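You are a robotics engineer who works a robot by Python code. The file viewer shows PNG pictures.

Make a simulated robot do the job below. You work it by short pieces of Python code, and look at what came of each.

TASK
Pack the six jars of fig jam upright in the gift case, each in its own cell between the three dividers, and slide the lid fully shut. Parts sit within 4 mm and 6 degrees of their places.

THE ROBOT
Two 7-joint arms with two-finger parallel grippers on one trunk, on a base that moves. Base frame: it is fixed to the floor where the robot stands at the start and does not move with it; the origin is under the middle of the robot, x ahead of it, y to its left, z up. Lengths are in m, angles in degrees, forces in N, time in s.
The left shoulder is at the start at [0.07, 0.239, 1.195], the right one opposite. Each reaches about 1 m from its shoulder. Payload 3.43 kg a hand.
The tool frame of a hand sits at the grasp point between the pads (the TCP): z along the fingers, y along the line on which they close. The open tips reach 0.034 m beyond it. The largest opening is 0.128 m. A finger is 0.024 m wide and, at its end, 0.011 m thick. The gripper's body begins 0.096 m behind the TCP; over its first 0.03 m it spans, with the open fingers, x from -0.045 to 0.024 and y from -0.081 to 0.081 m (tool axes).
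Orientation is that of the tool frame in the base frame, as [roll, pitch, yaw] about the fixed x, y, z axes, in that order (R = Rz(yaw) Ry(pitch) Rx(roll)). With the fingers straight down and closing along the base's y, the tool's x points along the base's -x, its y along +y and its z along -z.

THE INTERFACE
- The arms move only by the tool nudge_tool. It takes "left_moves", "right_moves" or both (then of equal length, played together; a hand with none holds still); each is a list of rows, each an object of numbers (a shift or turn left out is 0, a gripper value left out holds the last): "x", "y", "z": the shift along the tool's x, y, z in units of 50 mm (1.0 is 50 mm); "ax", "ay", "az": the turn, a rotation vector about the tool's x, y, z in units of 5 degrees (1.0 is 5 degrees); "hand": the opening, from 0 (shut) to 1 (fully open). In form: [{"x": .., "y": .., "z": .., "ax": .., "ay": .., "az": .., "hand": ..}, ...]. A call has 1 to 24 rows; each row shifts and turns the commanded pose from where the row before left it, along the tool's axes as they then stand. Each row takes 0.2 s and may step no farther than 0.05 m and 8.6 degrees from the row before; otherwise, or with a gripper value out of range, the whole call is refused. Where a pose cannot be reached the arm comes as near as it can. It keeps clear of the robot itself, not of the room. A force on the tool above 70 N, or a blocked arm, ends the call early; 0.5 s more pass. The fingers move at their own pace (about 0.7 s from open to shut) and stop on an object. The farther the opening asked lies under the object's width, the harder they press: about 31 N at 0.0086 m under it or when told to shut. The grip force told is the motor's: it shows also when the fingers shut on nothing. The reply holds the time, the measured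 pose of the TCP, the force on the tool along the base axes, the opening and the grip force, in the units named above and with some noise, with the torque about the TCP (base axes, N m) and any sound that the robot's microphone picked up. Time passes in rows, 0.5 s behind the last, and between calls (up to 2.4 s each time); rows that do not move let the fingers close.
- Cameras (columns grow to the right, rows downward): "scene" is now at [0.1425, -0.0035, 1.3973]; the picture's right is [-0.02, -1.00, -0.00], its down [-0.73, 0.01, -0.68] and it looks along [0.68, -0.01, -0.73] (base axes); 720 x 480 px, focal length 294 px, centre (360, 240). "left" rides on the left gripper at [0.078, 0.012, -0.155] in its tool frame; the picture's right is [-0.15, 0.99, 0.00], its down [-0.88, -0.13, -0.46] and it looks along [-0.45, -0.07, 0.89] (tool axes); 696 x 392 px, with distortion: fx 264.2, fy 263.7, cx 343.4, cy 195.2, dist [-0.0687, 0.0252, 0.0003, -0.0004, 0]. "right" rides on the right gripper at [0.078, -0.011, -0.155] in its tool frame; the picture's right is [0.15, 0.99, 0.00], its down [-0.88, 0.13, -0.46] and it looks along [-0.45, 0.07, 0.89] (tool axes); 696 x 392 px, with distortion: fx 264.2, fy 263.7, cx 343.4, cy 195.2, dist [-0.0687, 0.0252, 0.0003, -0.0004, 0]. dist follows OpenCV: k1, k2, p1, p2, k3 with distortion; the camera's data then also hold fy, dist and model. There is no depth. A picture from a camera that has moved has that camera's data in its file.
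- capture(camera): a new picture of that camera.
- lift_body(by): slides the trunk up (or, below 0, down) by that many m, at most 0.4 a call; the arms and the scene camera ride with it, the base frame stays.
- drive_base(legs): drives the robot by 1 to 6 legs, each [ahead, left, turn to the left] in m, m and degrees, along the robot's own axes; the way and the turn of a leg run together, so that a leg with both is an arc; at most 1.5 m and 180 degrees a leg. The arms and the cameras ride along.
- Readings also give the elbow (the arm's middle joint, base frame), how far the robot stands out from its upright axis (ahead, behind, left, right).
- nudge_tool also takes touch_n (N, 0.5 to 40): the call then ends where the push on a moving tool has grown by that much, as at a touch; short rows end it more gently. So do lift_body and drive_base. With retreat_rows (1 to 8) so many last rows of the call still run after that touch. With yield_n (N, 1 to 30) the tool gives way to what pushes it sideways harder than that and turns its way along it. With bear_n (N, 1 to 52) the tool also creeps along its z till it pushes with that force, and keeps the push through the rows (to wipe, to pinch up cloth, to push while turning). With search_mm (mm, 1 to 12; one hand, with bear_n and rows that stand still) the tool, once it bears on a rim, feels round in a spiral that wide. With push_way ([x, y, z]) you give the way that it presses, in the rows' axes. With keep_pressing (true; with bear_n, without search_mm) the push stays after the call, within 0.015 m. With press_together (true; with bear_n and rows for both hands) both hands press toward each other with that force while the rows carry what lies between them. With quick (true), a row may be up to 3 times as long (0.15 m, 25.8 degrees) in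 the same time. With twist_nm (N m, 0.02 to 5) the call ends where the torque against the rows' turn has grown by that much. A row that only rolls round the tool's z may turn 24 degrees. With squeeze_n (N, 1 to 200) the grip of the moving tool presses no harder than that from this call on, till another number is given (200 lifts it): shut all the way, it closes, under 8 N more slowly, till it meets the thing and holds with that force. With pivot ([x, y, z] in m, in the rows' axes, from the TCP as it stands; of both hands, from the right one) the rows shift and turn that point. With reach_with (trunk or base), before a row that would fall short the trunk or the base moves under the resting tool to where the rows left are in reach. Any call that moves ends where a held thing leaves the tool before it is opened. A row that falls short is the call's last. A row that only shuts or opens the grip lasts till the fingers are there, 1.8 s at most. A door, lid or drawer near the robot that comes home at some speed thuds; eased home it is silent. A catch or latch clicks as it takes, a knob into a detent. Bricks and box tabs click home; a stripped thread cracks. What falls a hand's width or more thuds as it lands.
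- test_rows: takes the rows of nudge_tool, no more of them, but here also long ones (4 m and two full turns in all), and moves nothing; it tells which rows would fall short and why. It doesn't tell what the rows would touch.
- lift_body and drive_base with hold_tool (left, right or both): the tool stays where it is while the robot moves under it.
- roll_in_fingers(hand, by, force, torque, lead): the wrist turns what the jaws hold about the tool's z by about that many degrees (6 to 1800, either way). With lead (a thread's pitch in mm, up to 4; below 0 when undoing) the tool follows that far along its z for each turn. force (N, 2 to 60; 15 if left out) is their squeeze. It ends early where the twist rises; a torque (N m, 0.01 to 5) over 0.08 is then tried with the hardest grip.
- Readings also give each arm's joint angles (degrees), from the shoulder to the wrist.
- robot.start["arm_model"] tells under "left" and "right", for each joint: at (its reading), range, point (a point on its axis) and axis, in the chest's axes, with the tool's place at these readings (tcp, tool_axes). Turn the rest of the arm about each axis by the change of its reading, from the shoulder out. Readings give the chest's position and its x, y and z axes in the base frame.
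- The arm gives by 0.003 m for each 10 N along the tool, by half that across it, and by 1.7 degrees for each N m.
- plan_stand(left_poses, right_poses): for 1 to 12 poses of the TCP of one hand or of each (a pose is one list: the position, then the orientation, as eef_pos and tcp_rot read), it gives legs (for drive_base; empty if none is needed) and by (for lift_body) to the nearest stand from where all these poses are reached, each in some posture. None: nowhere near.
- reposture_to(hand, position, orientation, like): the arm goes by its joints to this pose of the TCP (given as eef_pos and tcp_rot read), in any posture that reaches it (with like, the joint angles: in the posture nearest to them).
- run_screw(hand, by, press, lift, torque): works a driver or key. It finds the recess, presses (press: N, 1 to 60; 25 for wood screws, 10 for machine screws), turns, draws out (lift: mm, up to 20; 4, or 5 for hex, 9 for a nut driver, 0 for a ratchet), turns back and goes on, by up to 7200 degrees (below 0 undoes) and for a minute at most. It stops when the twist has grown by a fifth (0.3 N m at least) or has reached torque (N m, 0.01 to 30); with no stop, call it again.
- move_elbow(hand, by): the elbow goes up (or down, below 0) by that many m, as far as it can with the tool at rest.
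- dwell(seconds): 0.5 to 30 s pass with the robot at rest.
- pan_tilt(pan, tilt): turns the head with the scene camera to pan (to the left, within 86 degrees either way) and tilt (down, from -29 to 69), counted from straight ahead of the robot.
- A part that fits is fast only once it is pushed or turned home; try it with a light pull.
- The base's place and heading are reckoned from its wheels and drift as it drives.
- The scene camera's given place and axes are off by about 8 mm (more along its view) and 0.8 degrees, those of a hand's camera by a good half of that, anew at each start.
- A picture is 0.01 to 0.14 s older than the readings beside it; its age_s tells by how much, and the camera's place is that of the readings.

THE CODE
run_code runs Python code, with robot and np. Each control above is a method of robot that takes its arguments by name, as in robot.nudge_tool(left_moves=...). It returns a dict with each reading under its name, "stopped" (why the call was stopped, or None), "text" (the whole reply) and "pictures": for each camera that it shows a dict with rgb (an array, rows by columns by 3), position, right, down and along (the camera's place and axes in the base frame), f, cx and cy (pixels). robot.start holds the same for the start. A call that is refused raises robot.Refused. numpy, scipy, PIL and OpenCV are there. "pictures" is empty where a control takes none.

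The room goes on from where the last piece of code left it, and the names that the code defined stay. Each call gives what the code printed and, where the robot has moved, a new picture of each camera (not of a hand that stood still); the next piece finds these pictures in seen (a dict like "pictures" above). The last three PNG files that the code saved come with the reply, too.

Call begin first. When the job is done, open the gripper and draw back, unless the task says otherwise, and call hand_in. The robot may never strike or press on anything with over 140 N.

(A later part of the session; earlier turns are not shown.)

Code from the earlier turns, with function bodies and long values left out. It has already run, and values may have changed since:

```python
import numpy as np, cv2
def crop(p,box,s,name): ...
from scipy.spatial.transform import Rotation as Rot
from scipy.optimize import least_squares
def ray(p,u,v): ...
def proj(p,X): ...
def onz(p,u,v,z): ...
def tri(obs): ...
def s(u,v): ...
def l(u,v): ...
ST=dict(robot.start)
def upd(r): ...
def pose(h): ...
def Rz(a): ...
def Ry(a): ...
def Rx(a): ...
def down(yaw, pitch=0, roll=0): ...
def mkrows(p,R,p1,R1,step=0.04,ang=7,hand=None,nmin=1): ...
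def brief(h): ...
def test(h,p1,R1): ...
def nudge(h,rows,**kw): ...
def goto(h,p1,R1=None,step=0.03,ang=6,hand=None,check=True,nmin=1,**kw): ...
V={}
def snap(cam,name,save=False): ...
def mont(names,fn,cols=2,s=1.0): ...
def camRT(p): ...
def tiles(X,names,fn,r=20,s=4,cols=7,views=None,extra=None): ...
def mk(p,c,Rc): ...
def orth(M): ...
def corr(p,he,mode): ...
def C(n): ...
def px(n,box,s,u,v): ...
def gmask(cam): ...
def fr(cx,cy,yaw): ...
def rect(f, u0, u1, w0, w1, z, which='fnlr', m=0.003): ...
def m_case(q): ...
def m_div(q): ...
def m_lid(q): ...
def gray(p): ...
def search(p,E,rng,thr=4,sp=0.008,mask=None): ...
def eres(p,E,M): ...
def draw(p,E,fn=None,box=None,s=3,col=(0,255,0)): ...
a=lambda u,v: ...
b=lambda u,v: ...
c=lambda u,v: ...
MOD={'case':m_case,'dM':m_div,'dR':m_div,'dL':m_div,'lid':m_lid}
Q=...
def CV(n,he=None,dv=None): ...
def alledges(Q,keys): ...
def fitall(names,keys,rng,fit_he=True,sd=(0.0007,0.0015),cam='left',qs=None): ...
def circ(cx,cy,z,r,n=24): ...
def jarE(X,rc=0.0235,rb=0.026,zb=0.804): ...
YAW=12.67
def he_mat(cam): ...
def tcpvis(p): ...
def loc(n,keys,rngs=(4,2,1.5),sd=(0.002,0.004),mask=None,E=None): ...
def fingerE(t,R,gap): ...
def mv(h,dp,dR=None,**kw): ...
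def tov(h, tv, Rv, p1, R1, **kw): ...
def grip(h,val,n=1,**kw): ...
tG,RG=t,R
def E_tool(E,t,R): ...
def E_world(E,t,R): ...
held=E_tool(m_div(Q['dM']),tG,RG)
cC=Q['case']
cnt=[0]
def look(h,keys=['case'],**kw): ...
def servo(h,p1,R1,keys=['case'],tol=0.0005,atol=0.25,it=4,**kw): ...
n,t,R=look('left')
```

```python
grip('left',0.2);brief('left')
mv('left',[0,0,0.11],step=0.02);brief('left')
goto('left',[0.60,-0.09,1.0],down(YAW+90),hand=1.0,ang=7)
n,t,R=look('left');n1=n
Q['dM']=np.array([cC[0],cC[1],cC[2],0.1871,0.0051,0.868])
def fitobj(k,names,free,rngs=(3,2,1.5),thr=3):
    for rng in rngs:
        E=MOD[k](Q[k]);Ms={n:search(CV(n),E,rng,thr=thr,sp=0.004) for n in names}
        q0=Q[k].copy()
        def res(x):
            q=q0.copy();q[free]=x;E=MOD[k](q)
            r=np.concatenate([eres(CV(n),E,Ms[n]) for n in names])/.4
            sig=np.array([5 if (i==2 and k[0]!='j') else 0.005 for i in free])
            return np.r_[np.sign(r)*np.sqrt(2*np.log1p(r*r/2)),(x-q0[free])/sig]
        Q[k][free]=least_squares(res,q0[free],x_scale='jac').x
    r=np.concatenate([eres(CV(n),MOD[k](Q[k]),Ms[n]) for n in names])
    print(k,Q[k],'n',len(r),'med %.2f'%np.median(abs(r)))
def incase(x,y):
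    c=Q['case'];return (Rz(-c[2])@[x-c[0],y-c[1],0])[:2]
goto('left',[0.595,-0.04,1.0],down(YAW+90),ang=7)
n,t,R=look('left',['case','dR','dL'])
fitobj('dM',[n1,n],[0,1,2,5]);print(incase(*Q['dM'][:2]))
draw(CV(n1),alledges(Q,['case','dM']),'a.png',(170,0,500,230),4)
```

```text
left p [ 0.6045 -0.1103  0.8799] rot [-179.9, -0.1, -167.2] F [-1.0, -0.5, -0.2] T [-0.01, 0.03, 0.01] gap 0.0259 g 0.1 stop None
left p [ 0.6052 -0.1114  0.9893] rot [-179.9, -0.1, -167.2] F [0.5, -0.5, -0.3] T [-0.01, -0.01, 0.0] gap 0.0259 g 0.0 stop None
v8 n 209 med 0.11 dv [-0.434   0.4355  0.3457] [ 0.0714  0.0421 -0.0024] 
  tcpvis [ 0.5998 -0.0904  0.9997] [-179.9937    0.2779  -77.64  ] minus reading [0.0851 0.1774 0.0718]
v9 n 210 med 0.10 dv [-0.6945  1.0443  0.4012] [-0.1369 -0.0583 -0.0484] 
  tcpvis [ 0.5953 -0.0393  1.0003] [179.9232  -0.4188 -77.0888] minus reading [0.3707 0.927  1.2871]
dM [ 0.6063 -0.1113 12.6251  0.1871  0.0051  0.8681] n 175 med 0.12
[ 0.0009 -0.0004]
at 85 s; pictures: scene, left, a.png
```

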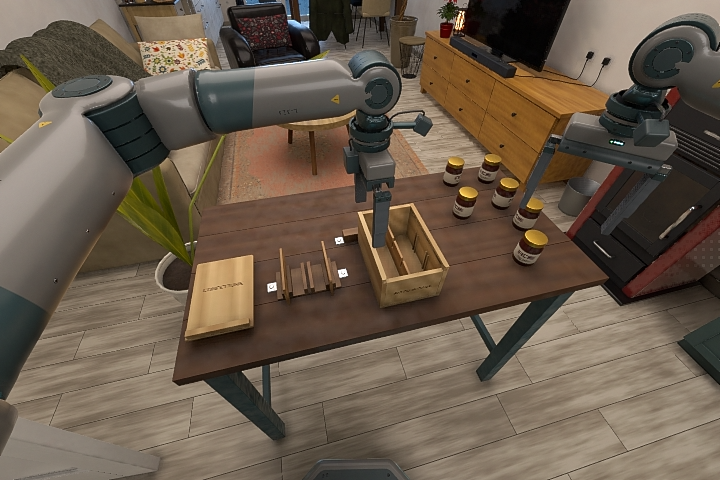

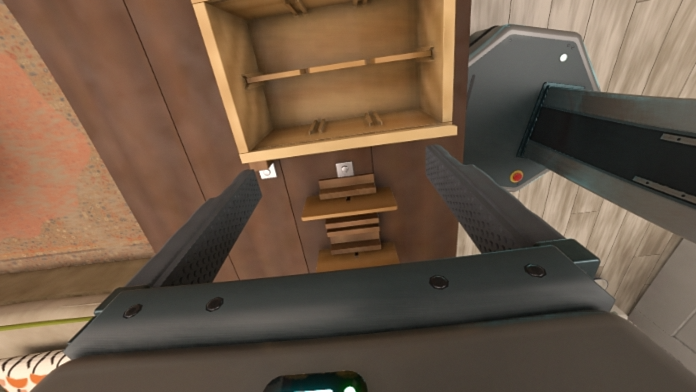

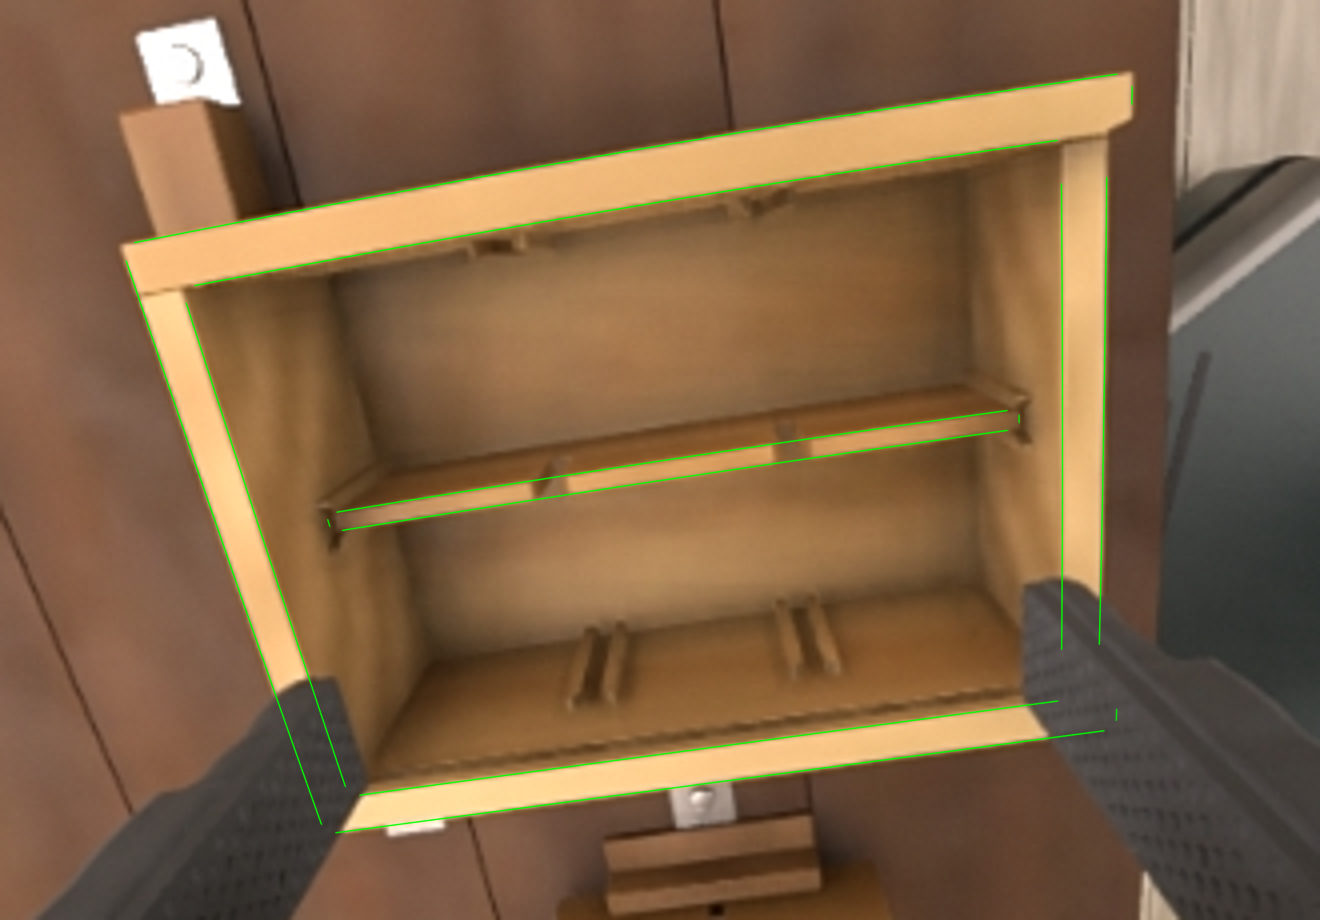

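```python
a=lambda u,v:px(n1,(170,0),4,u,v)
for uv in [(532,490),(568,485),(773,454),(811,449)]:
    print(incase(*onz(CV(n1),*a(*uv)[1:],0.8681)[:2]))
for uv in [(572,706),(617,698),(797,676),(837,670)]:
    o,d=ray(CV(n1),*a(*uv)[1:]);oc=incase(*o[:2]);dc=Rz(-YAW)@d;k=(0.0585-oc[1])/dc[1];print(oc[0]+k*dc[0],o[2]+k*d[2])
def fetch_short(k,keys):
    q=Q[k];f=fr(*q[:3])
    goto('left',f(0.024,0,1.0),down(q[2]),ang=7,hand=0.25)
    goto('left',f(0.024,0,0.925),down(q[2]),step=0.02)
    n,t,R=servo('left',f(0.024,0,0.92),down(q[2]),keys,tol=0.001,atol=0.5,it=2)
    tov('left',t,R,f(0.024,0,0.879),down(q[2]),step=0.008,touch_n=5);brief('left')
    return servo('left',f(0.024,0,0.879),down(q[2]),keys,tol=0.0008,atol=0.5,it=2)
n,t,R=fetch_short('dR',['case','dR','dL','lid'])
```

```text
[ 0.0374 -0.0004]
[ 0.0276 -0.0003]
[-0.0276 -0.0002]
[-0.0377 -0.0001]
0.03717150046169272 0.8796854834176728
0.024316363428777292 0.8784240553148897
-0.026664784805262215 0.8805724537760008
-0.03788722765419968 0.8801988880871081
v10 n 271 med 0.11 dv [0.102  0.0093 0.4775] [-0.0237  0.0264  0.0772] 
  tcpvis [0.6029 0.0637 0.9246] [-179.9529    0.2078 -167.408 ] minus reading [-0.6368 -1.0439  0.0224]
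   err [-1.4868 -1.2673 -4.6224] [0.0005 0.2131 0.0965]
v11 n 264 med 0.11 dv [ 0.6659 -0.4631 -0.8374] [-0.0801  0.0255  0.0828] 
  tcpvis [0.601  0.062  0.9202] [-179.9561    0.2541 -167.4256] minus reading [ 0.4499  0.2966 -0.6286]
   err [ 0.3265  0.3922 -0.1714] [-0.0128  0.2575  0.1142]
left p [0.5996 0.0613 0.8799] rot [179.8, -0.2, -167.4] F [-0.3, 0.0, 0.4] T [-0.01, -0.02, -0.01] gap 0.0323 g 0.1 stop None
v12 n 207 med 0.12 dv [-1.0407  0.1115  0.1966] [-0.1348  0.0659  0.0819] 
  tcpvis [0.601  0.0613 0.8796] [ 179.8932   -0.4548 -167.4303] minus reading [ 1.3666  0.0459 -0.2709]
   err [ 0.4097  1.0429 -0.6291] [-0.0048 -0.4671  0.1192]
v13 n 209 med 0.13 dv [ 0.4509 -0.0813  0.3728] [-0.1092  0.0575  0.053 ] 
  tcpvis [0.6008 0.0621 0.8787] [ 179.9373   -0.0102 -166.9718] minus reading [ 0.2189  0.7215 -1.3941]
   err [0.5575 0.2673 0.2941] [-0.0589 -0.0239 -0.3397]
at 93 s; pictures: scene, left
```

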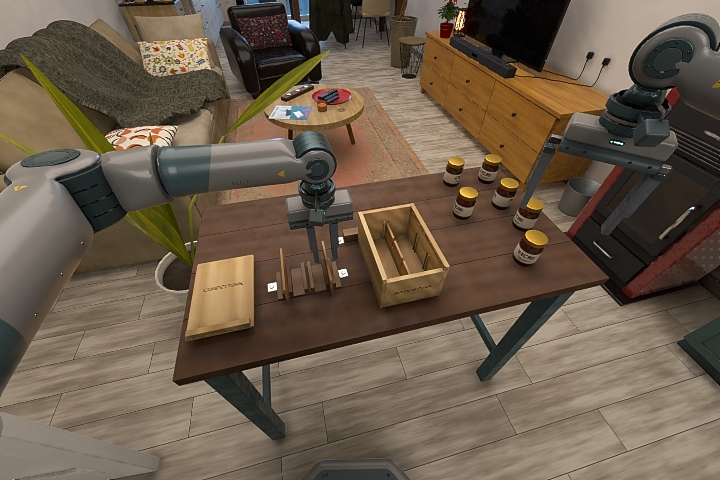

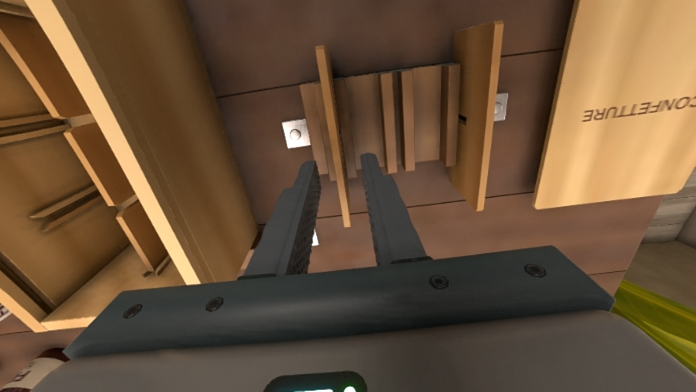

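```python
def grab_short(k,keys):
    grip('left',0.1);grip('left',0.0);brief('left')
    n,t,R=look('left',keys)
    held=E_tool(m_div(Q[k]),t,R)
    c=R.T@(np.array([Q[k][0],Q[k][1],Q[k][5]])-t);print('centre top in tool',c)
    mv('left',[0,0,0.035],step=0.007,touch_n=10);brief('left')
    assert not ST['stopped']
    mv('left',[0,0,0.09],step=0.02)
    return held,c
held,hc=grab_short('dR',['case','dL','lid'])
fC=fr(*Q['case'][:3]);RS=down(Q['case'][2]+90)
goto('left',fC(0.0325,hc[0],1.0),RS,step=0.02,ang=5);brief('left')
n,t,R=servo('left',fC(0.0325,hc[0]-0.0002,0.985),RS,['case','dM'],it=3,tol=0.0006,atol=0.4,touch_n=4)
draw(CV(n),alledges(Q,['case'])+E_world(held,t,R),'a.png',(200,20,540,280),4)
```

```text
left p [0.6009 0.0632 0.8793] rot [179.7, 0.0, -166.9] F [-0.4, -0.3, 0.5] T [0.0, 0.01, 0.0] gap 0.0036 g 30.9 stop None
v14 n 158 med 0.11 dv [ 0.3087 -0.6851 -0.915 ] [-0.0794  0.0867  0.0277] 
  tcpvis [0.6016 0.0625 0.8787] [ 179.7835   -0.0539 -166.9252] minus reading [ 0.6598 -0.7372 -0.5698]
centre top in tool [0.0242 0.0001 0.0119]
left p [0.6014 0.0619 0.9128] rot [179.8, 0.1, -166.9] F [-0.9, 0.2, 0.6] T [-0.02, -0.03, 0.0] gap 0.0036 g 30.9 stop None
left p [ 0.6311 -0.0795  1.0012] rot [-179.7, -0.5, -77.3] F [-0.1, 0.2, -0.4] T [-0.03, 0.04, 0.0] gap 0.0036 g 31.2 stop None
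v15 n 260 med 0.12 dv [-1.0953 -0.4321  0.658 ] [ 0.0688 -0.0421  0.0128] 
  tcpvis [ 0.632  -0.0806  1.0009] [-179.6628   -0.4748  -77.3588] minus reading [ 0.8676 -1.1249 -0.2544]
   err [ -0.2238   0.0193 -15.9456] [0.3894 0.433  0.0197]
v16 n 265 med 0.16 dv [-1.4068 -0.2179 -0.0155] [-0.0042  0.0079  0.0165] 
  tcpvis [ 0.633  -0.0802  0.9842] [179.7603   0.3425 -77.2444] minus reading [ 0.2778 -0.6914 -0.6445]
   err [-1.234  -0.4141  0.8445] [-0.2813 -0.3091 -0.0941]
v17 n 265 med 0.14 dv [-0.5228  0.0406  0.2413] [-0.0231 -0.0573  0.0299] 
  tcpvis [ 0.631  -0.0812  0.9847] [-179.8059   -0.1006  -77.2071] minus reading [ 0.5307  0.048  -0.7989]
   err [0.713  0.5464 0.2989] [ 0.0554  0.2115 -0.1308]
v18 n 264 med 0.14 dv [-1.6672  0.8553 -0.1793] [ 0.0424 -0.0119  0.0141] 
  tcpvis [ 0.6314 -0.0803  0.9856] [179.6619   0.0317 -77.6962] minus reading [ 0.4534 -0.3511 -0.248 ]
   err [ 0.3903 -0.3545 -0.552 ] [ 0.0421 -0.337   0.3583]
at 104 s; pictures: scene, left, a.png
```

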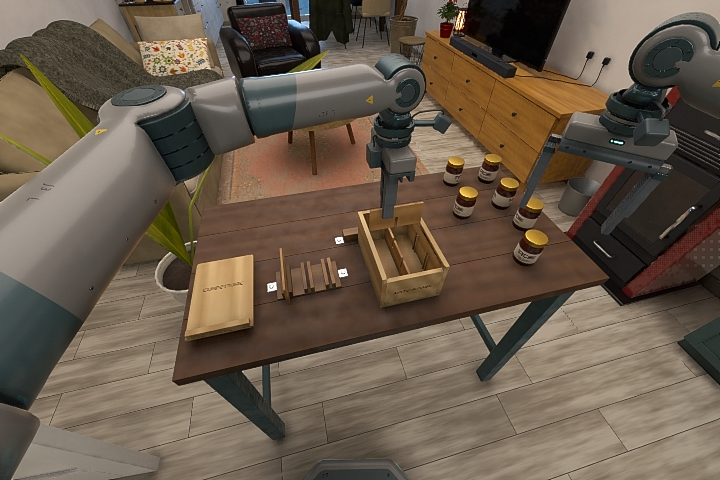

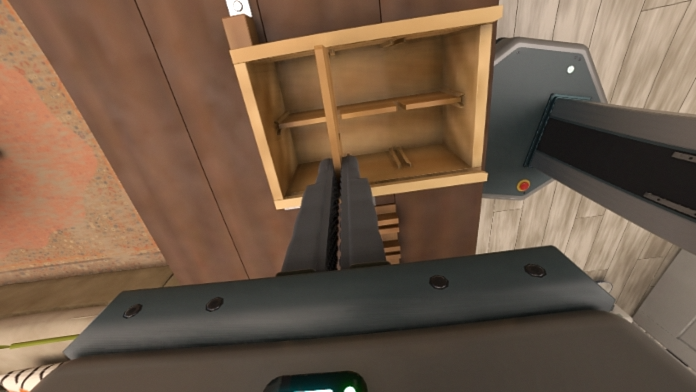

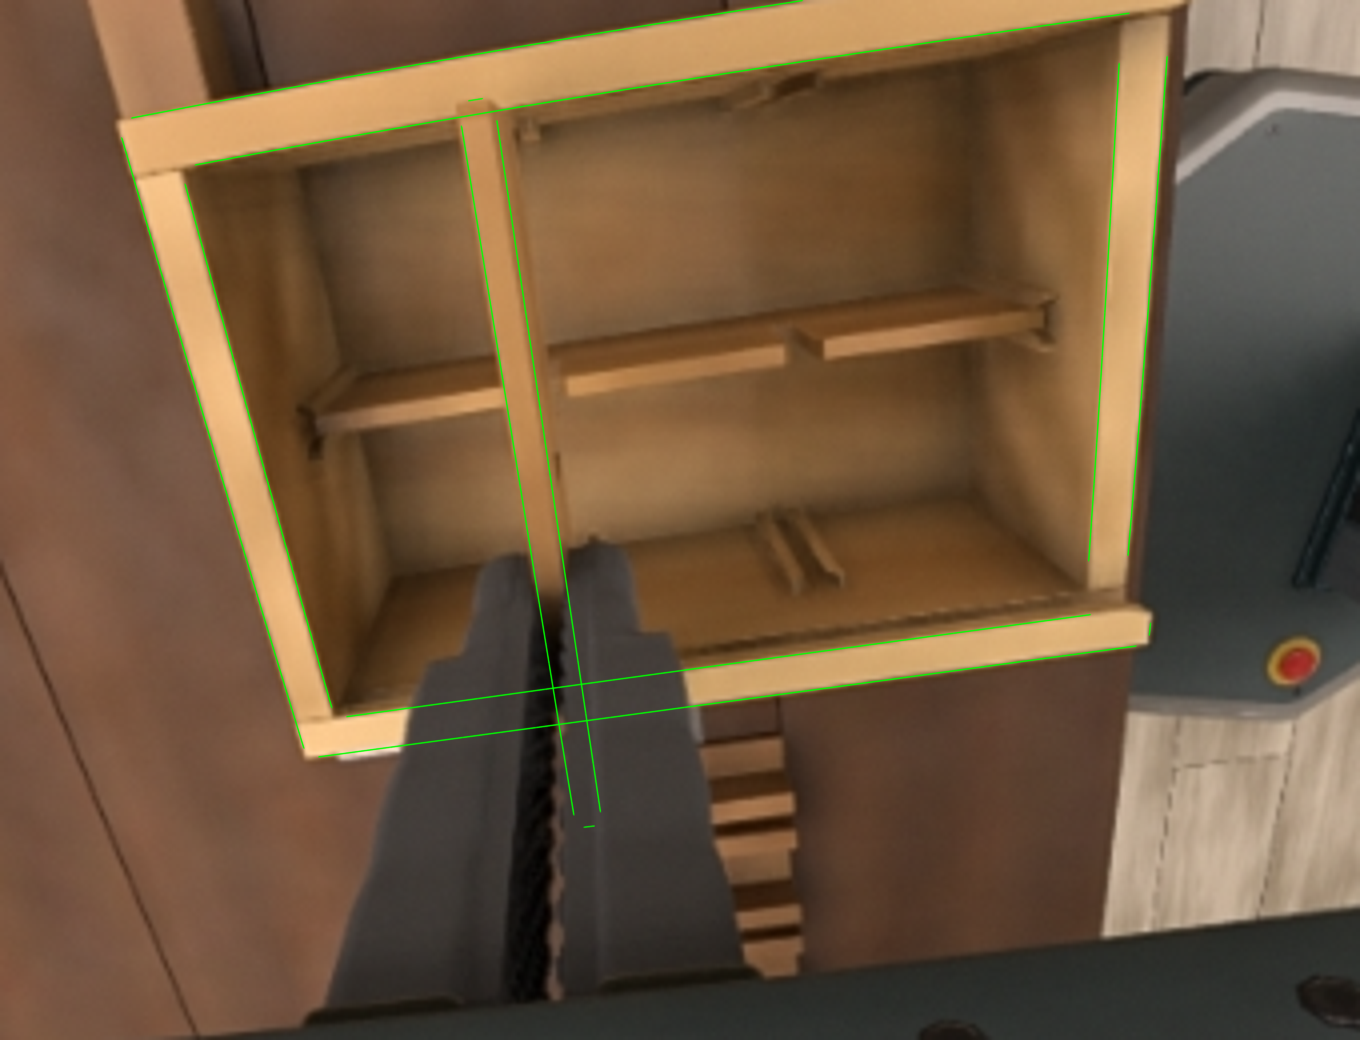

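```python
def insert_short(u):
    tgt=lambda z:fC(u,hc[0]-0.0002,z)
    for z,st in [(0.952,0.004),(0.93,0.003),(0.905,0.003),(0.886,0.003),(0.872,0.002)]:
        n,t,R=look('left',['case','dM'])
        e=tgt(z)-t;print('  e',e*1000)
        if np.linalg.norm(e[:2])<0.0005:e[:2]=0
        else:e[:2]*=0.6
        mv('left',e,step=st,touch_n=3.5);brief('left')
        if ST['stopped']:break
    return look('left',['case','dM'])
n,t,R=insert_short(0.0325)
crop(V[n],(150,0,550,280),3.3,'a.png')
```

```text
v19 n 263 med 0.14 dv [-1.7228  0.839  -0.1609] [ 0.0464 -0.0235  0.0149] 
  tcpvis [ 0.6313 -0.0803  0.9856] [179.6741   0.0331 -77.6954] minus reading [ 0.4283 -0.3567 -0.2252]
  e [  0.4154  -0.3488 -33.5748]
left p [ 0.6318 -0.0806  0.9515] rot [179.9, 0.0, -77.6] F [-0.1, -0.2, -0.4] T [-0.02, -0.03, -0.01] gap 0.0036 g 31.0 stop None
v20 n 248 med 0.14 dv [-0.72   -0.1751 -0.5153] [ 0.0088 -0.1042 -0.0638] 
  tcpvis [ 0.632  -0.0803  0.9519] [179.8452  -0.0181 -77.631 ] minus reading [0.2253 0.2836 0.3871]
  e [ -0.2816  -0.2892 -21.8871]
left p [ 0.6331 -0.0806  0.93  ] rot [179.8, 0.0, -77.5] F [-0.8, -0.5, 0.9] T [0.02, 0.03, 0.02] gap 0.0036 g 31.1 stop None
v21 n 240 med 0.17 dv [-1.0848 -1.1152  0.447 ] [-0.0095 -0.1638 -0.1873] 
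  tcpvis [ 0.6321 -0.0803  0.9308] [179.769    0.0017 -77.6899] minus reading [-0.98    0.254   0.7644]
  e [ -0.3763  -0.2596 -25.7644]
left p [ 0.6319 -0.0799  0.9038] rot [179.8, 0.0, -77.5] F [0.2, 0.3, -0.1] T [0.03, -0.02, 0.05] gap 0.0036 g 30.7 stop None
v22 n 232 med 0.35 dv [-1.2418  0.8915  1.03  ] [-0.2216 -0.2063 -0.1211] 
  tcpvis [ 0.6319 -0.0808  0.9043] [179.9202  -0.2811 -77.7012] minus reading [ 0.0473 -0.8982  0.5063]
  e [ -0.2036   0.1927 -18.3063]
left p [ 0.6309 -0.0809  0.886 ] rot [179.8, 0.0, -77.5] F [-1.4, -0.6, -0.1] T [0.0, 0.05, 0.02] gap 0.0036 g 30.7 stop None
v23 n 205 med 0.19 dv [-0.6136  0.0692  0.1414] [-0.0564 -0.214  -0.2177] 
  tcpvis [ 0.6322 -0.0812  0.8861] [179.8836  -0.1067 -77.6897] minus reading [ 1.2575 -0.2841  0.1381]
  e [ -0.4138   0.5785 -14.1381]
STOPPED: stopped in row 6 (left hand): the force on the tool changed by as much as was asked; the commanded pose now lies on the row's line, as far along as the tool got
left p [ 0.6316 -0.0794  0.8806] rot [179.8, 0.1, -77.5] F [-0.7, -0.5, 0.9] T [0.01, 0.0, 0.03] gap 0.0036 g 30.6 stop stopped in row 6 (left hand): the force on the tool changed by as much as was asked; the commanded pose now lies on the row's line, as far along as the tool got
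v24 n 183 med 0.31 dv [-0.4865  1.3486  0.2345] [-0.4895  0.0683 -0.0636] 
  tcpvis [ 0.6323 -0.0807  0.8802] [179.5209  -0.2871 -77.7375] minus reading [ 0.6978 -1.2784 -0.3698]
at 114 s; pictures: scene, left, a.png
```

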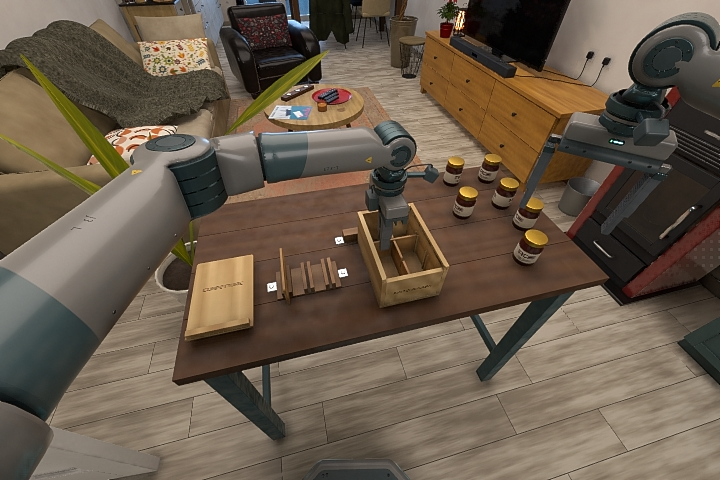

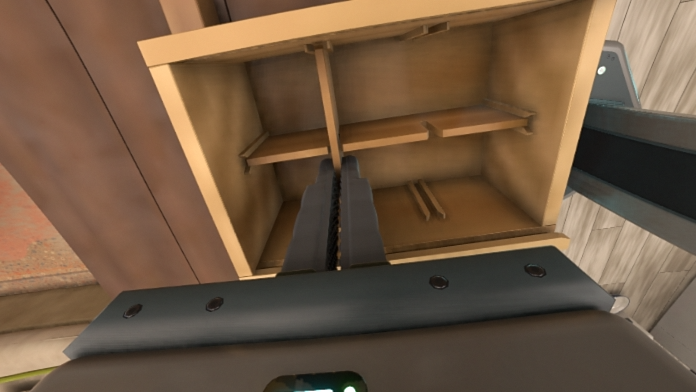

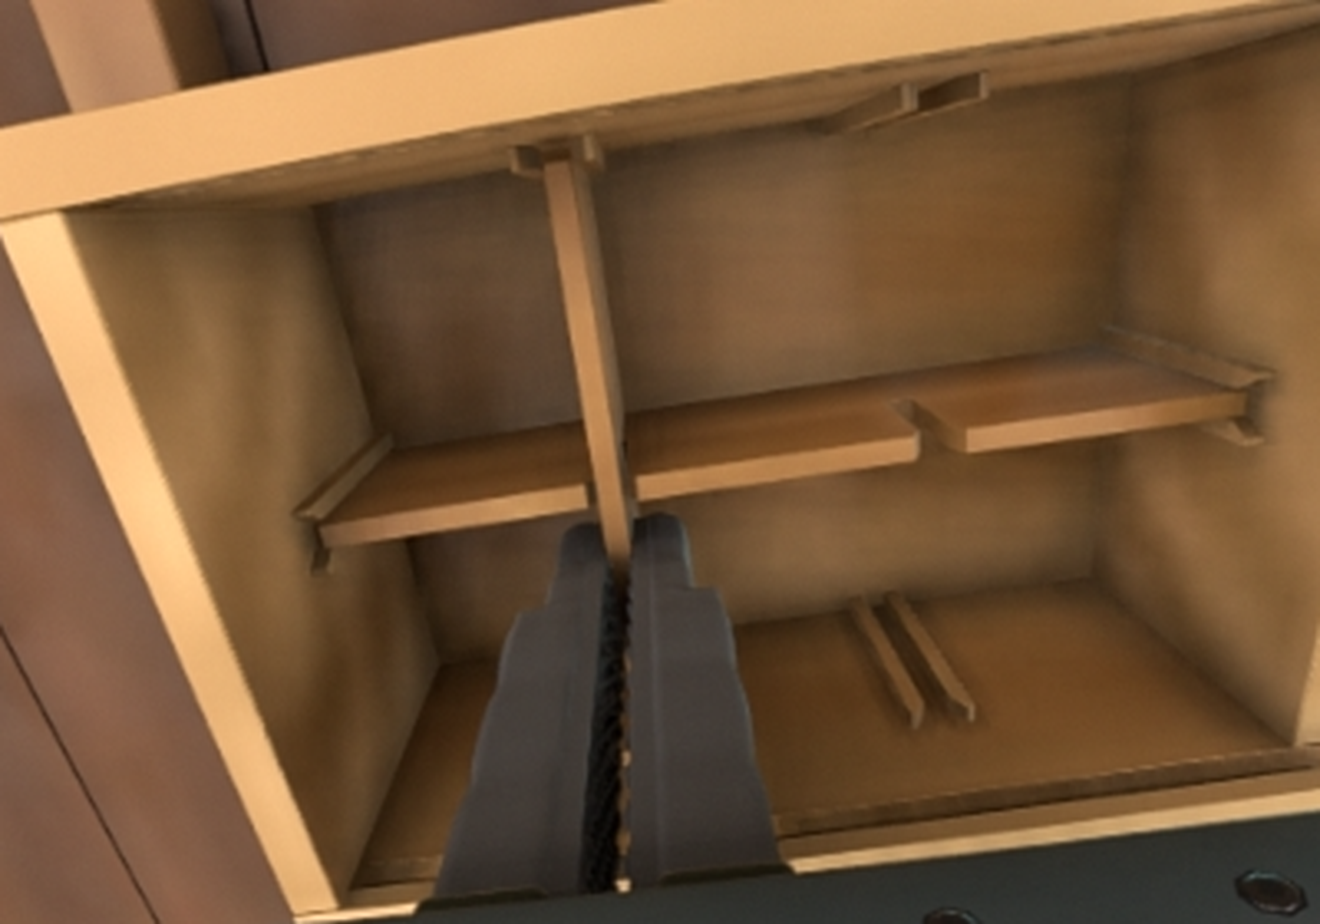

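```python
grip('left',0.2);brief('left')
mv('left',[0,0,0.12],step=0.02);brief('left')
n,t,R=fetch_short('dL',['case','dL','lid'])
held,hc=grab_short('dL',['case','lid'])
goto('left',fC(-0.0325,hc[0],1.0),RS,step=0.02,ang=5);brief('left')
n,t,R=servo('left',fC(-0.0325,hc[0]-0.0002,0.985),RS,['case'],it=3,tol=0.0006,atol=0.4,touch_n=4)
draw(CV(n),alledges(Q,['case'])+E_world(held,t,R),'a.png',(140,20,480,280),4)
```

```text
left p [ 0.6317 -0.0792  0.8804] rot [179.8, 0.1, -77.5] F [-0.5, 0.0, 0.1] T [-0.02, -0.01, -0.02] gap 0.0258 g 0.1 stop None
left p [ 0.6306 -0.0799  1.0013] rot [179.8, 0.1, -77.5] F [-0.6, 1.0, 0.3] T [-0.01, -0.01, 0.0] gap 0.0258 g 0.1 stop None
v25 n 213 med 0.09 dv [0.5192 1.326  0.4553] [-0.0556 -0.0244 -0.0215] 
  tcpvis [0.5797 0.1614 0.9221] [-179.9659   -0.1643 -167.4612] minus reading [1.0832 0.0186 0.0958]
   err [-0.2449 -1.2543 -2.0958] [ 0.0691 -0.1529  0.1454]
v26 n 212 med 0.09 dv [ 0.3788  0.3701 -0.9422] [-0.0688 -0.0825 -0.0864] 
  tcpvis [0.5797 0.1608 0.9204] [-179.977    -0.1755 -167.4421] minus reading [ 1.7011  0.0139 -0.6205]
   err [-0.2629 -0.6496 -0.3795] [ 0.0608 -0.1663  0.1263]
left p [0.5801 0.1592 0.8813] rot [179.9, 0.0, -167.1] F [0.4, 0.4, -1.0] T [-0.02, -0.01, 0.01] gap 0.0319 g 0.1 stop None
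v27 n 159 med 0.14 dv [-0.5154  0.2528  0.9053] [-0.06    0.0167 -0.0292] 
  tcpvis [0.5807 0.1586 0.88  ] [ 179.943     0.0362 -167.0736] minus reading [ 0.5873 -0.5673 -1.3011]
   err [-1.2491  1.5315 -0.9989] [-0.0636  0.0227 -0.2422]
v28 n 157 med 0.12 dv [0.5927 1.062  0.0149] [-0.1311 -0.0785  0.0689] 
  tcpvis [0.5789 0.1602 0.879 ] [ 179.9615    0.0614 -167.0399] minus reading [ 0.8713  0.6519 -0.955 ]
   err [ 0.567   0.0124 -0.045 ] [-0.0511  0.0513 -0.2759]
left p [0.578  0.1597 0.8798] rot [179.8, -0.1, -167.0] F [0.9, 0.2, 0.4] T [0.02, 0.0, 0.01] gap 0.0036 g 31.2 stop None
v29 n 110 med 0.09 dv [ 0.5686 -0.8242 -0.3161] [-0.0382 -0.0453  0.0848] 
  tcpvis [0.5789 0.1602 0.8789] [ 179.7777   -0.1039 -166.995 ] minus reading [ 0.8912  0.5111 -0.9451]
centre top in tool [ 0.0235 -0.0001  0.0123]
left p [0.5763 0.1595 0.9139] rot [179.8, -0.1, -167.0] F [0.0, -0.1, -0.5] T [0.02, -0.01, -0.02] gap 0.0036 g 30.6 stop None
left p [ 0.5686 -0.0952  1.0034] rot [180.0, -0.2, -77.6] F [0.2, -0.4, -0.3] T [0.03, 0.01, 0.01] gap 0.0036 g 31.0 stop None
v30 n 194 med 0.10 dv [-0.9253 -0.7279  0.1555] [ 0.0163  0.0404 -0.1101] 
  tcpvis [ 0.5671 -0.0963  1.0029] [179.9743  -0.1973 -77.8281] minus reading [-1.4647 -1.055  -0.4628]
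   err [  1.349    0.6902 -17.9372] [0.1982 0.0173 0.4904]
v31 n 194 med 0.10 dv [-0.4661 -0.5599  0.5249] [ 0.0001  0.0014 -0.0993] 
  tcpvis [ 0.5683 -0.0959  0.9837] [179.8888  -0.1077 -77.3687] minus reading [ 0.9945 -0.3429 -1.088 ]
   err [0.1899 0.3781 1.288 ] [ 0.1294 -0.0849  0.031 ]
at 135 s; pictures: scene, left, a.png
```

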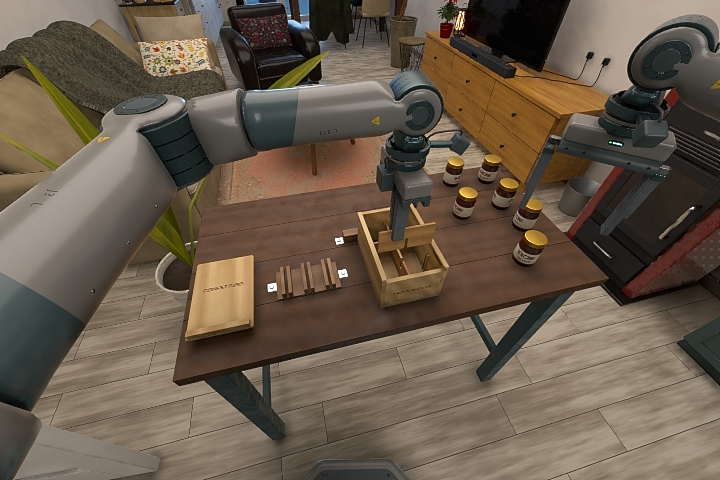

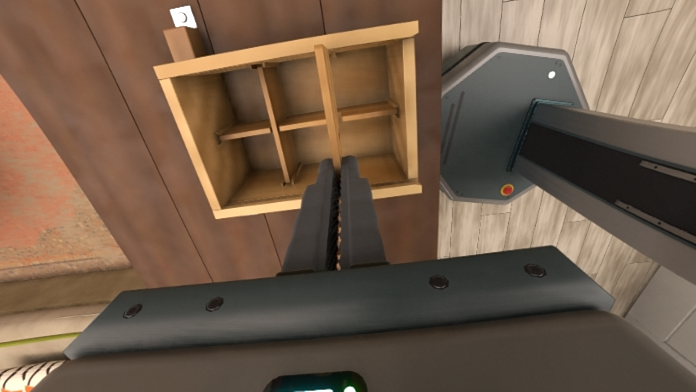

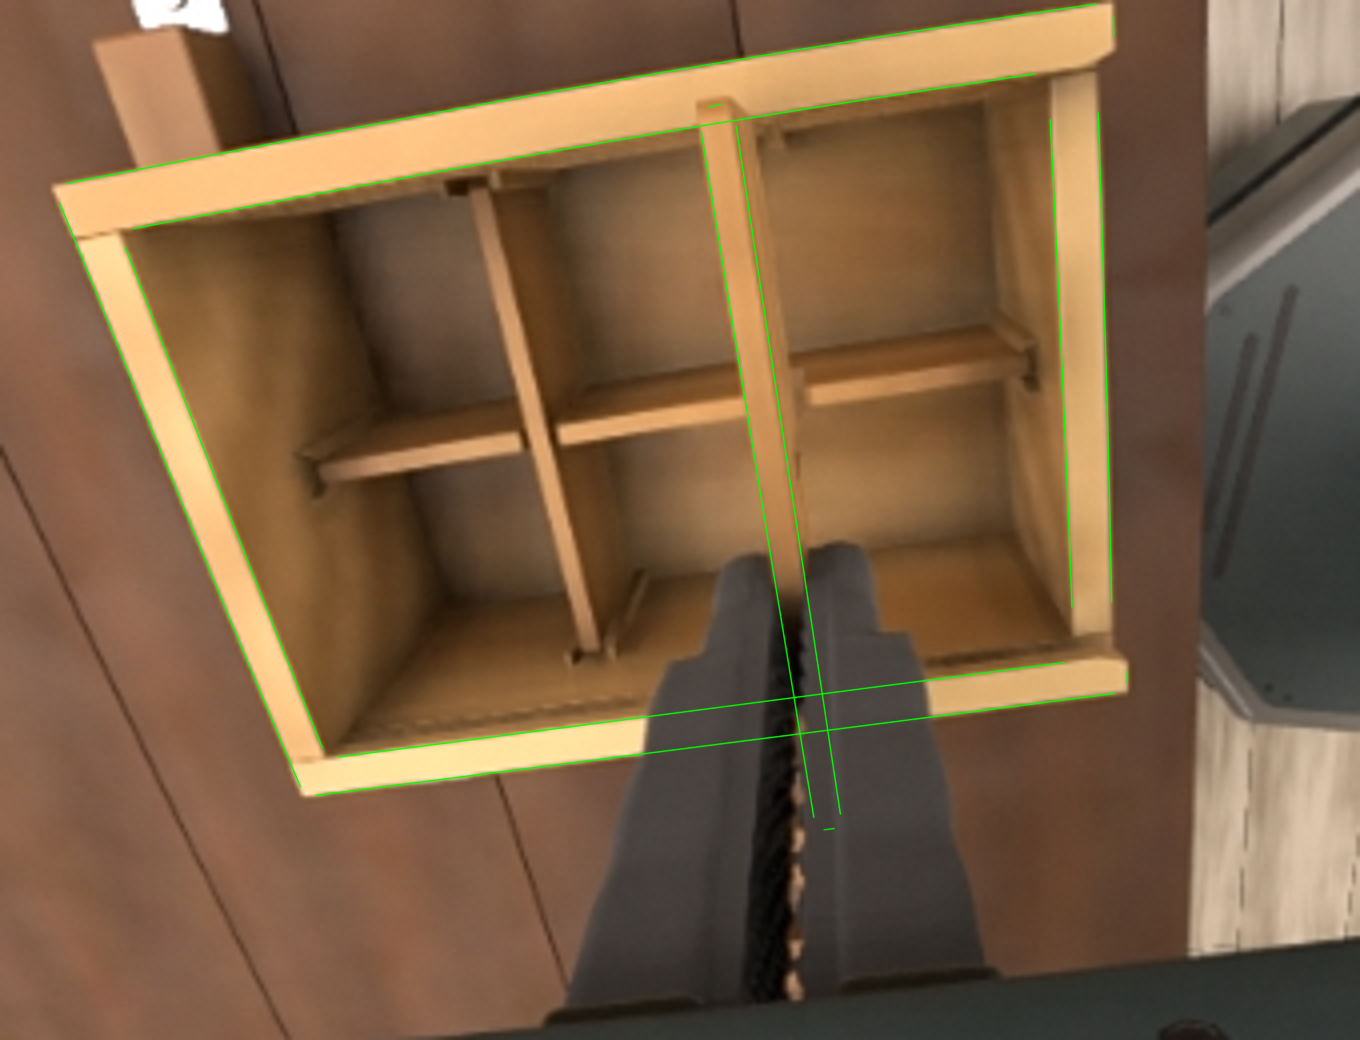

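```python
hc[0]+=0.0004
Q['dM'][:3]=[*fC(0.0002,0.0,0)[:2],Q['case'][2]]
n,t,R=insert_short(-0.0325)
crop(V[n],(100,0,500,280),3.3,'a.png')
```

```text
v32 n 260 med 0.12 dv [-0.3437 -0.4162  0.5928] [-0.0316  0.0331 -0.1279] 
  tcpvis [ 0.5684 -0.0959  0.9837] [179.851   -0.1316 -77.3972] minus reading [ 1.0687 -0.2828 -1.0593]
  e [  0.028    0.7083 -31.7407]
STOPPED: stopped in row 4 (left hand): the force on the tool changed by as much as was asked; the commanded pose now lies on the row's line, as far along as the tool got
left p [ 0.5684 -0.0949  0.9758] rot [180.0, -0.2, -77.2] F [0.1, 0.8, -0.5] T [0.03, 0.02, -0.01] gap 0.0036 g 31.0 stop stopped in row 4 (left hand): the force on the tool changed by as much as was asked; the commanded pose now lies on the row's line, as far along as the tool got
v33 n 264 med 0.12 dv [-0.1339  0.0347  0.0029] [-0.0492  0.0544 -0.1152] 
  tcpvis [ 0.5686 -0.0955  0.9774] [179.9112  -0.0949 -77.4178] minus reading [ 0.2455 -0.5952  1.6114]
at 136 s; pictures: scene, left, a.png
```

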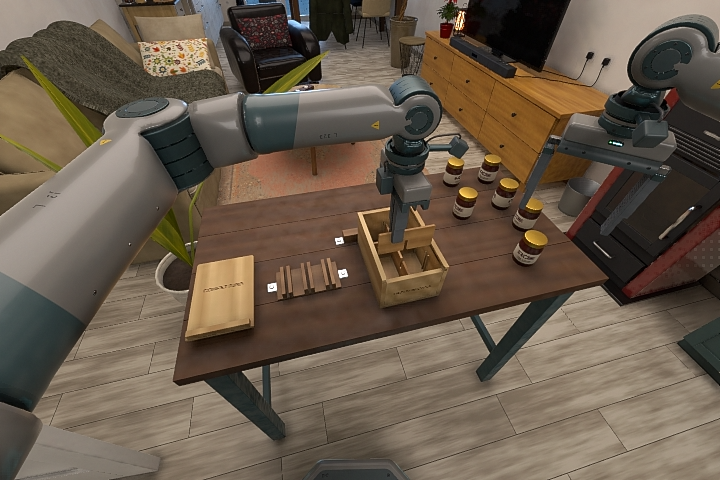

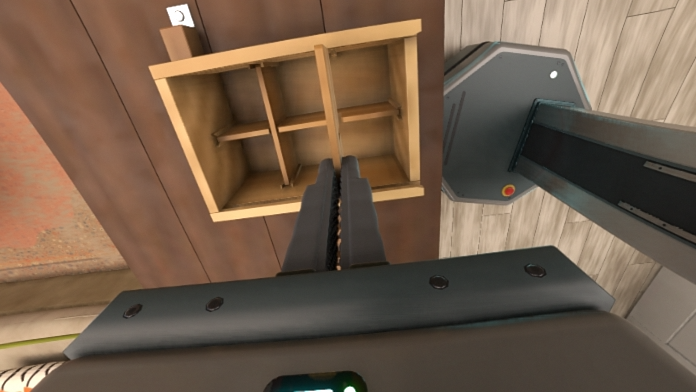

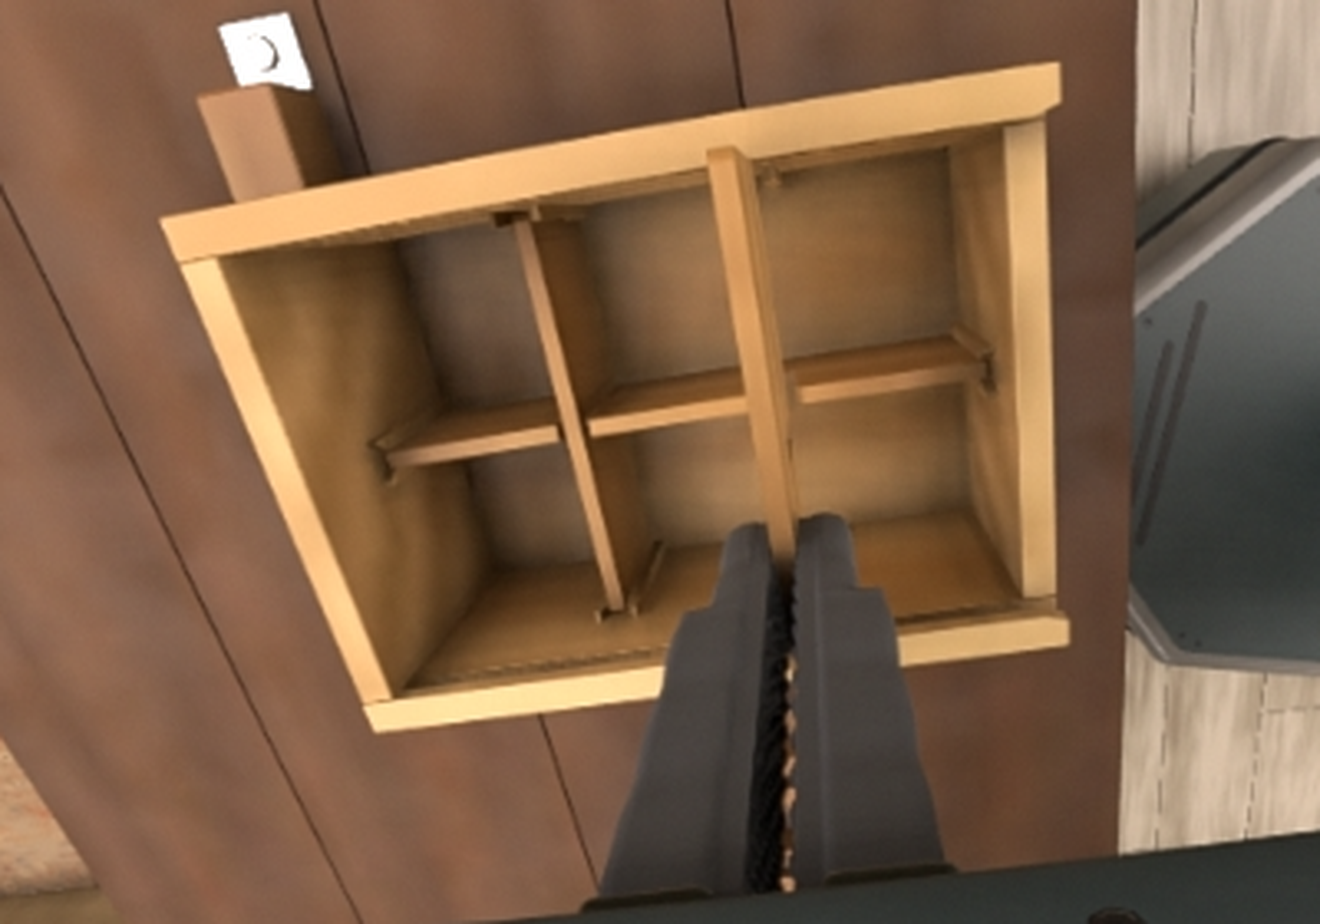

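```python
print(incase(*t[:2]))
hc[0]=0.0245
mv('left',[0,0,0.004])
n,t,R=servo('left',fC(-0.0325,hc[0]-0.0002,0.981),RS,['case'],it=3,tol=0.0004,atol=0.4,touch_n=4)
print(incase(*t[:2]))
mv('left',[0,0,-0.012],step=0.002,touch_n=3.5);brief('left')
n,t,R=look('left');print(incase(*t[:2]))
```

```text
[-0.0323  0.0233]
v34 n 196 med 0.11 dv [-0.6424  0.132   0.064 ] [ 0.0271 -0.01   -0.0927] 
  tcpvis [ 0.569  -0.0955  0.9823] [179.8963  -0.0235 -77.3609] minus reading [ 0.2773 -0.3237  0.1649]
   err [-0.7221  0.9786 -1.2649] [ 0.0457 -0.096   0.0231]
v35 n 193 med 0.12 dv [-0.8926 -0.4604  0.46  ] [ 0.0163  0.0122 -0.1648] 
  tcpvis [ 0.5682 -0.0955  0.9815] [179.9003  -0.0956 -77.3666] minus reading [-0.4135 -0.907  -0.8354]
   err [ 0.0688  0.962  -0.4646] [ 0.1151 -0.0764  0.0289]
v36 n 194 med 0.12 dv [-0.6916 -0.3105 -0.185 ] [-0.0232  0.0071 -0.2055] 
  tcpvis [ 0.5685 -0.094   0.9806] [-179.5627    0.3624  -77.3783] minus reading [ 0.1579 -0.0197 -1.0502]
   err [-0.2027 -0.5254  0.3502] [-0.4494  0.3474  0.0419]
v37 n 196 med 0.13 dv [-0.5689 -0.3265  0.043 ] [-0.0063  0.02   -0.1445] 
  tcpvis [ 0.5687 -0.0948  0.9804] [-179.8546   -0.0049  -77.3735] minus reading [ 0.5185 -1.0837 -0.9818]
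   err [-0.4632  0.2386  0.5818] [-0.0271  0.143   0.0357]
[-0.0321  0.024 ]
left p [ 0.5689 -0.0953  0.9677] rot [-179.7, -0.1, -77.2] F [-0.3, 0.9, -0.8] T [0.03, 0.03, 0.01] gap 0.0036 g 31.2 stop None
v38 n 192 med 0.13 dv [-0.355   0.2624  1.6429] [ 0.03    0.0226 -0.0907] 
  tcpvis [ 0.5682 -0.0948  0.9683] [-179.8757   -0.0721  -77.3765] minus reading [-0.6778  0.5152  0.6222]
[-0.0326  0.0241]
at 141 s; pictures: scene, left
```

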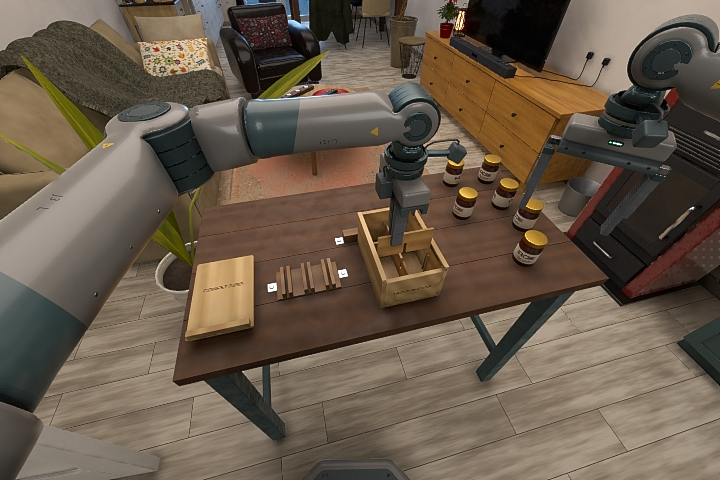

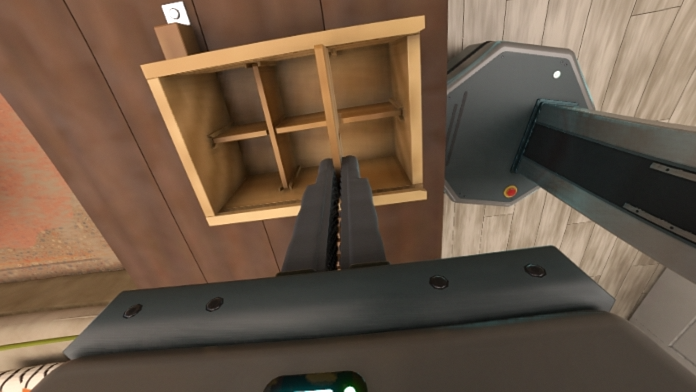

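```python
n,t,R=insert_short(-0.0325)
crop(V[n],(80,0,500,280),3.2,'a.png')
```

```text
v39 n 258 med 0.15 dv [-0.2141  0.4621  1.7301] [-0.017   0.059  -0.1243] 
  tcpvis [ 0.5683 -0.0947  0.9683] [-179.9216   -0.11    -77.4101] minus reading [-0.5914  0.5897  0.6498]
  e [ -0.0534   0.1652 -16.3498]
left p [ 0.5666 -0.0945  0.9523] rot [-179.7, -0.1, -77.2] F [-0.6, -0.3, -0.5] T [0.05, 0.01, 0.01] gap 0.0036 g 31.0 stop None
v40 n 257 med 0.15 dv [-1.4813 -0.8666 -0.2117] [-0.0799  0.1178 -0.1695] 
  tcpvis [ 0.5675 -0.0947  0.9525] [-179.9055   -0.1853  -77.4176] minus reading [ 0.9387 -0.2298  0.2106]
  e [  0.7165   0.1848 -22.5106]
left p [ 0.569  -0.0951  0.931 ] rot [-179.7, -0.1, -77.2] F [0.5, -0.7, -0.7] T [-0.05, 0.03, 0.02] gap 0.0036 g 31.1 stop None
v41 n 250 med 0.18 dv [-0.8807 -0.9364  0.7095] [-0.1048  0.0904 -0.1007] 
  tcpvis [ 0.5685 -0.0951  0.9299] [-179.8732   -0.1341  -77.4017] minus reading [-0.5248 -0.0427 -1.0914]
  e [ -0.22     0.5976 -24.9086]
left p [ 0.5675 -0.0935  0.9043] rot [-179.7, -0.1, -77.2] F [0.2, -0.3, -0.7] T [0.02, -0.03, -0.01] gap 0.0036 g 31.1 stop None
v42 n 242 med 0.21 dv [-1.1546  0.8382 -1.1412] [-0.0662 -0.0123 -0.1983] 
  tcpvis [ 0.568  -0.0949  0.9047] [-179.9019   -0.1781  -77.4271] minus reading [ 0.4799 -1.404   0.3953]
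  e [  0.2754   0.3589 -18.6953]
left p [ 0.5682 -0.0952  0.8848] rot [-179.7, -0.1, -77.2] F [0.3, 0.1, -0.6] T [-0.02, 0.0, 0.0] gap 0.0036 g 30.9 stop None
v43 n 216 med 0.25 dv [-0.2223 -0.4767 -0.2851] [-0.1387 -0.002  -0.0586] 
  tcpvis [ 0.5679 -0.0954  0.8853] [-179.8231   -0.2139  -77.4235] minus reading [-0.2565 -0.1615  0.5219]
  e [  0.3117   0.8164 -13.3219]
STOPPED: stopped in row 5 (left hand): the force on the tool changed by as much as was asked; the commanded pose now lies on the row's line, as far along as the tool got
left p [ 0.567  -0.0944  0.8815] rot [-179.8, 0.0, -77.2] F [-0.7, -0.5, 0.0] T [0.01, 0.0, 0.03] gap 0.0036 g 30.5 stop stopped in row 5 (left hand): the force on the tool changed by as much as was asked; the commanded pose now lies on the row's line, as far along as the tool got
v44 n 198 med 0.22 dv [ 0.4254 -0.3338  0.5839] [-0.1805 -0.0312 -0.1976] 
  tcpvis [ 0.5683 -0.0951  0.8807] [-179.9269   -0.1861  -77.4318] minus reading [ 1.304  -0.7094 -0.7905]
at 150 s; pictures: scene, left, a.png
```

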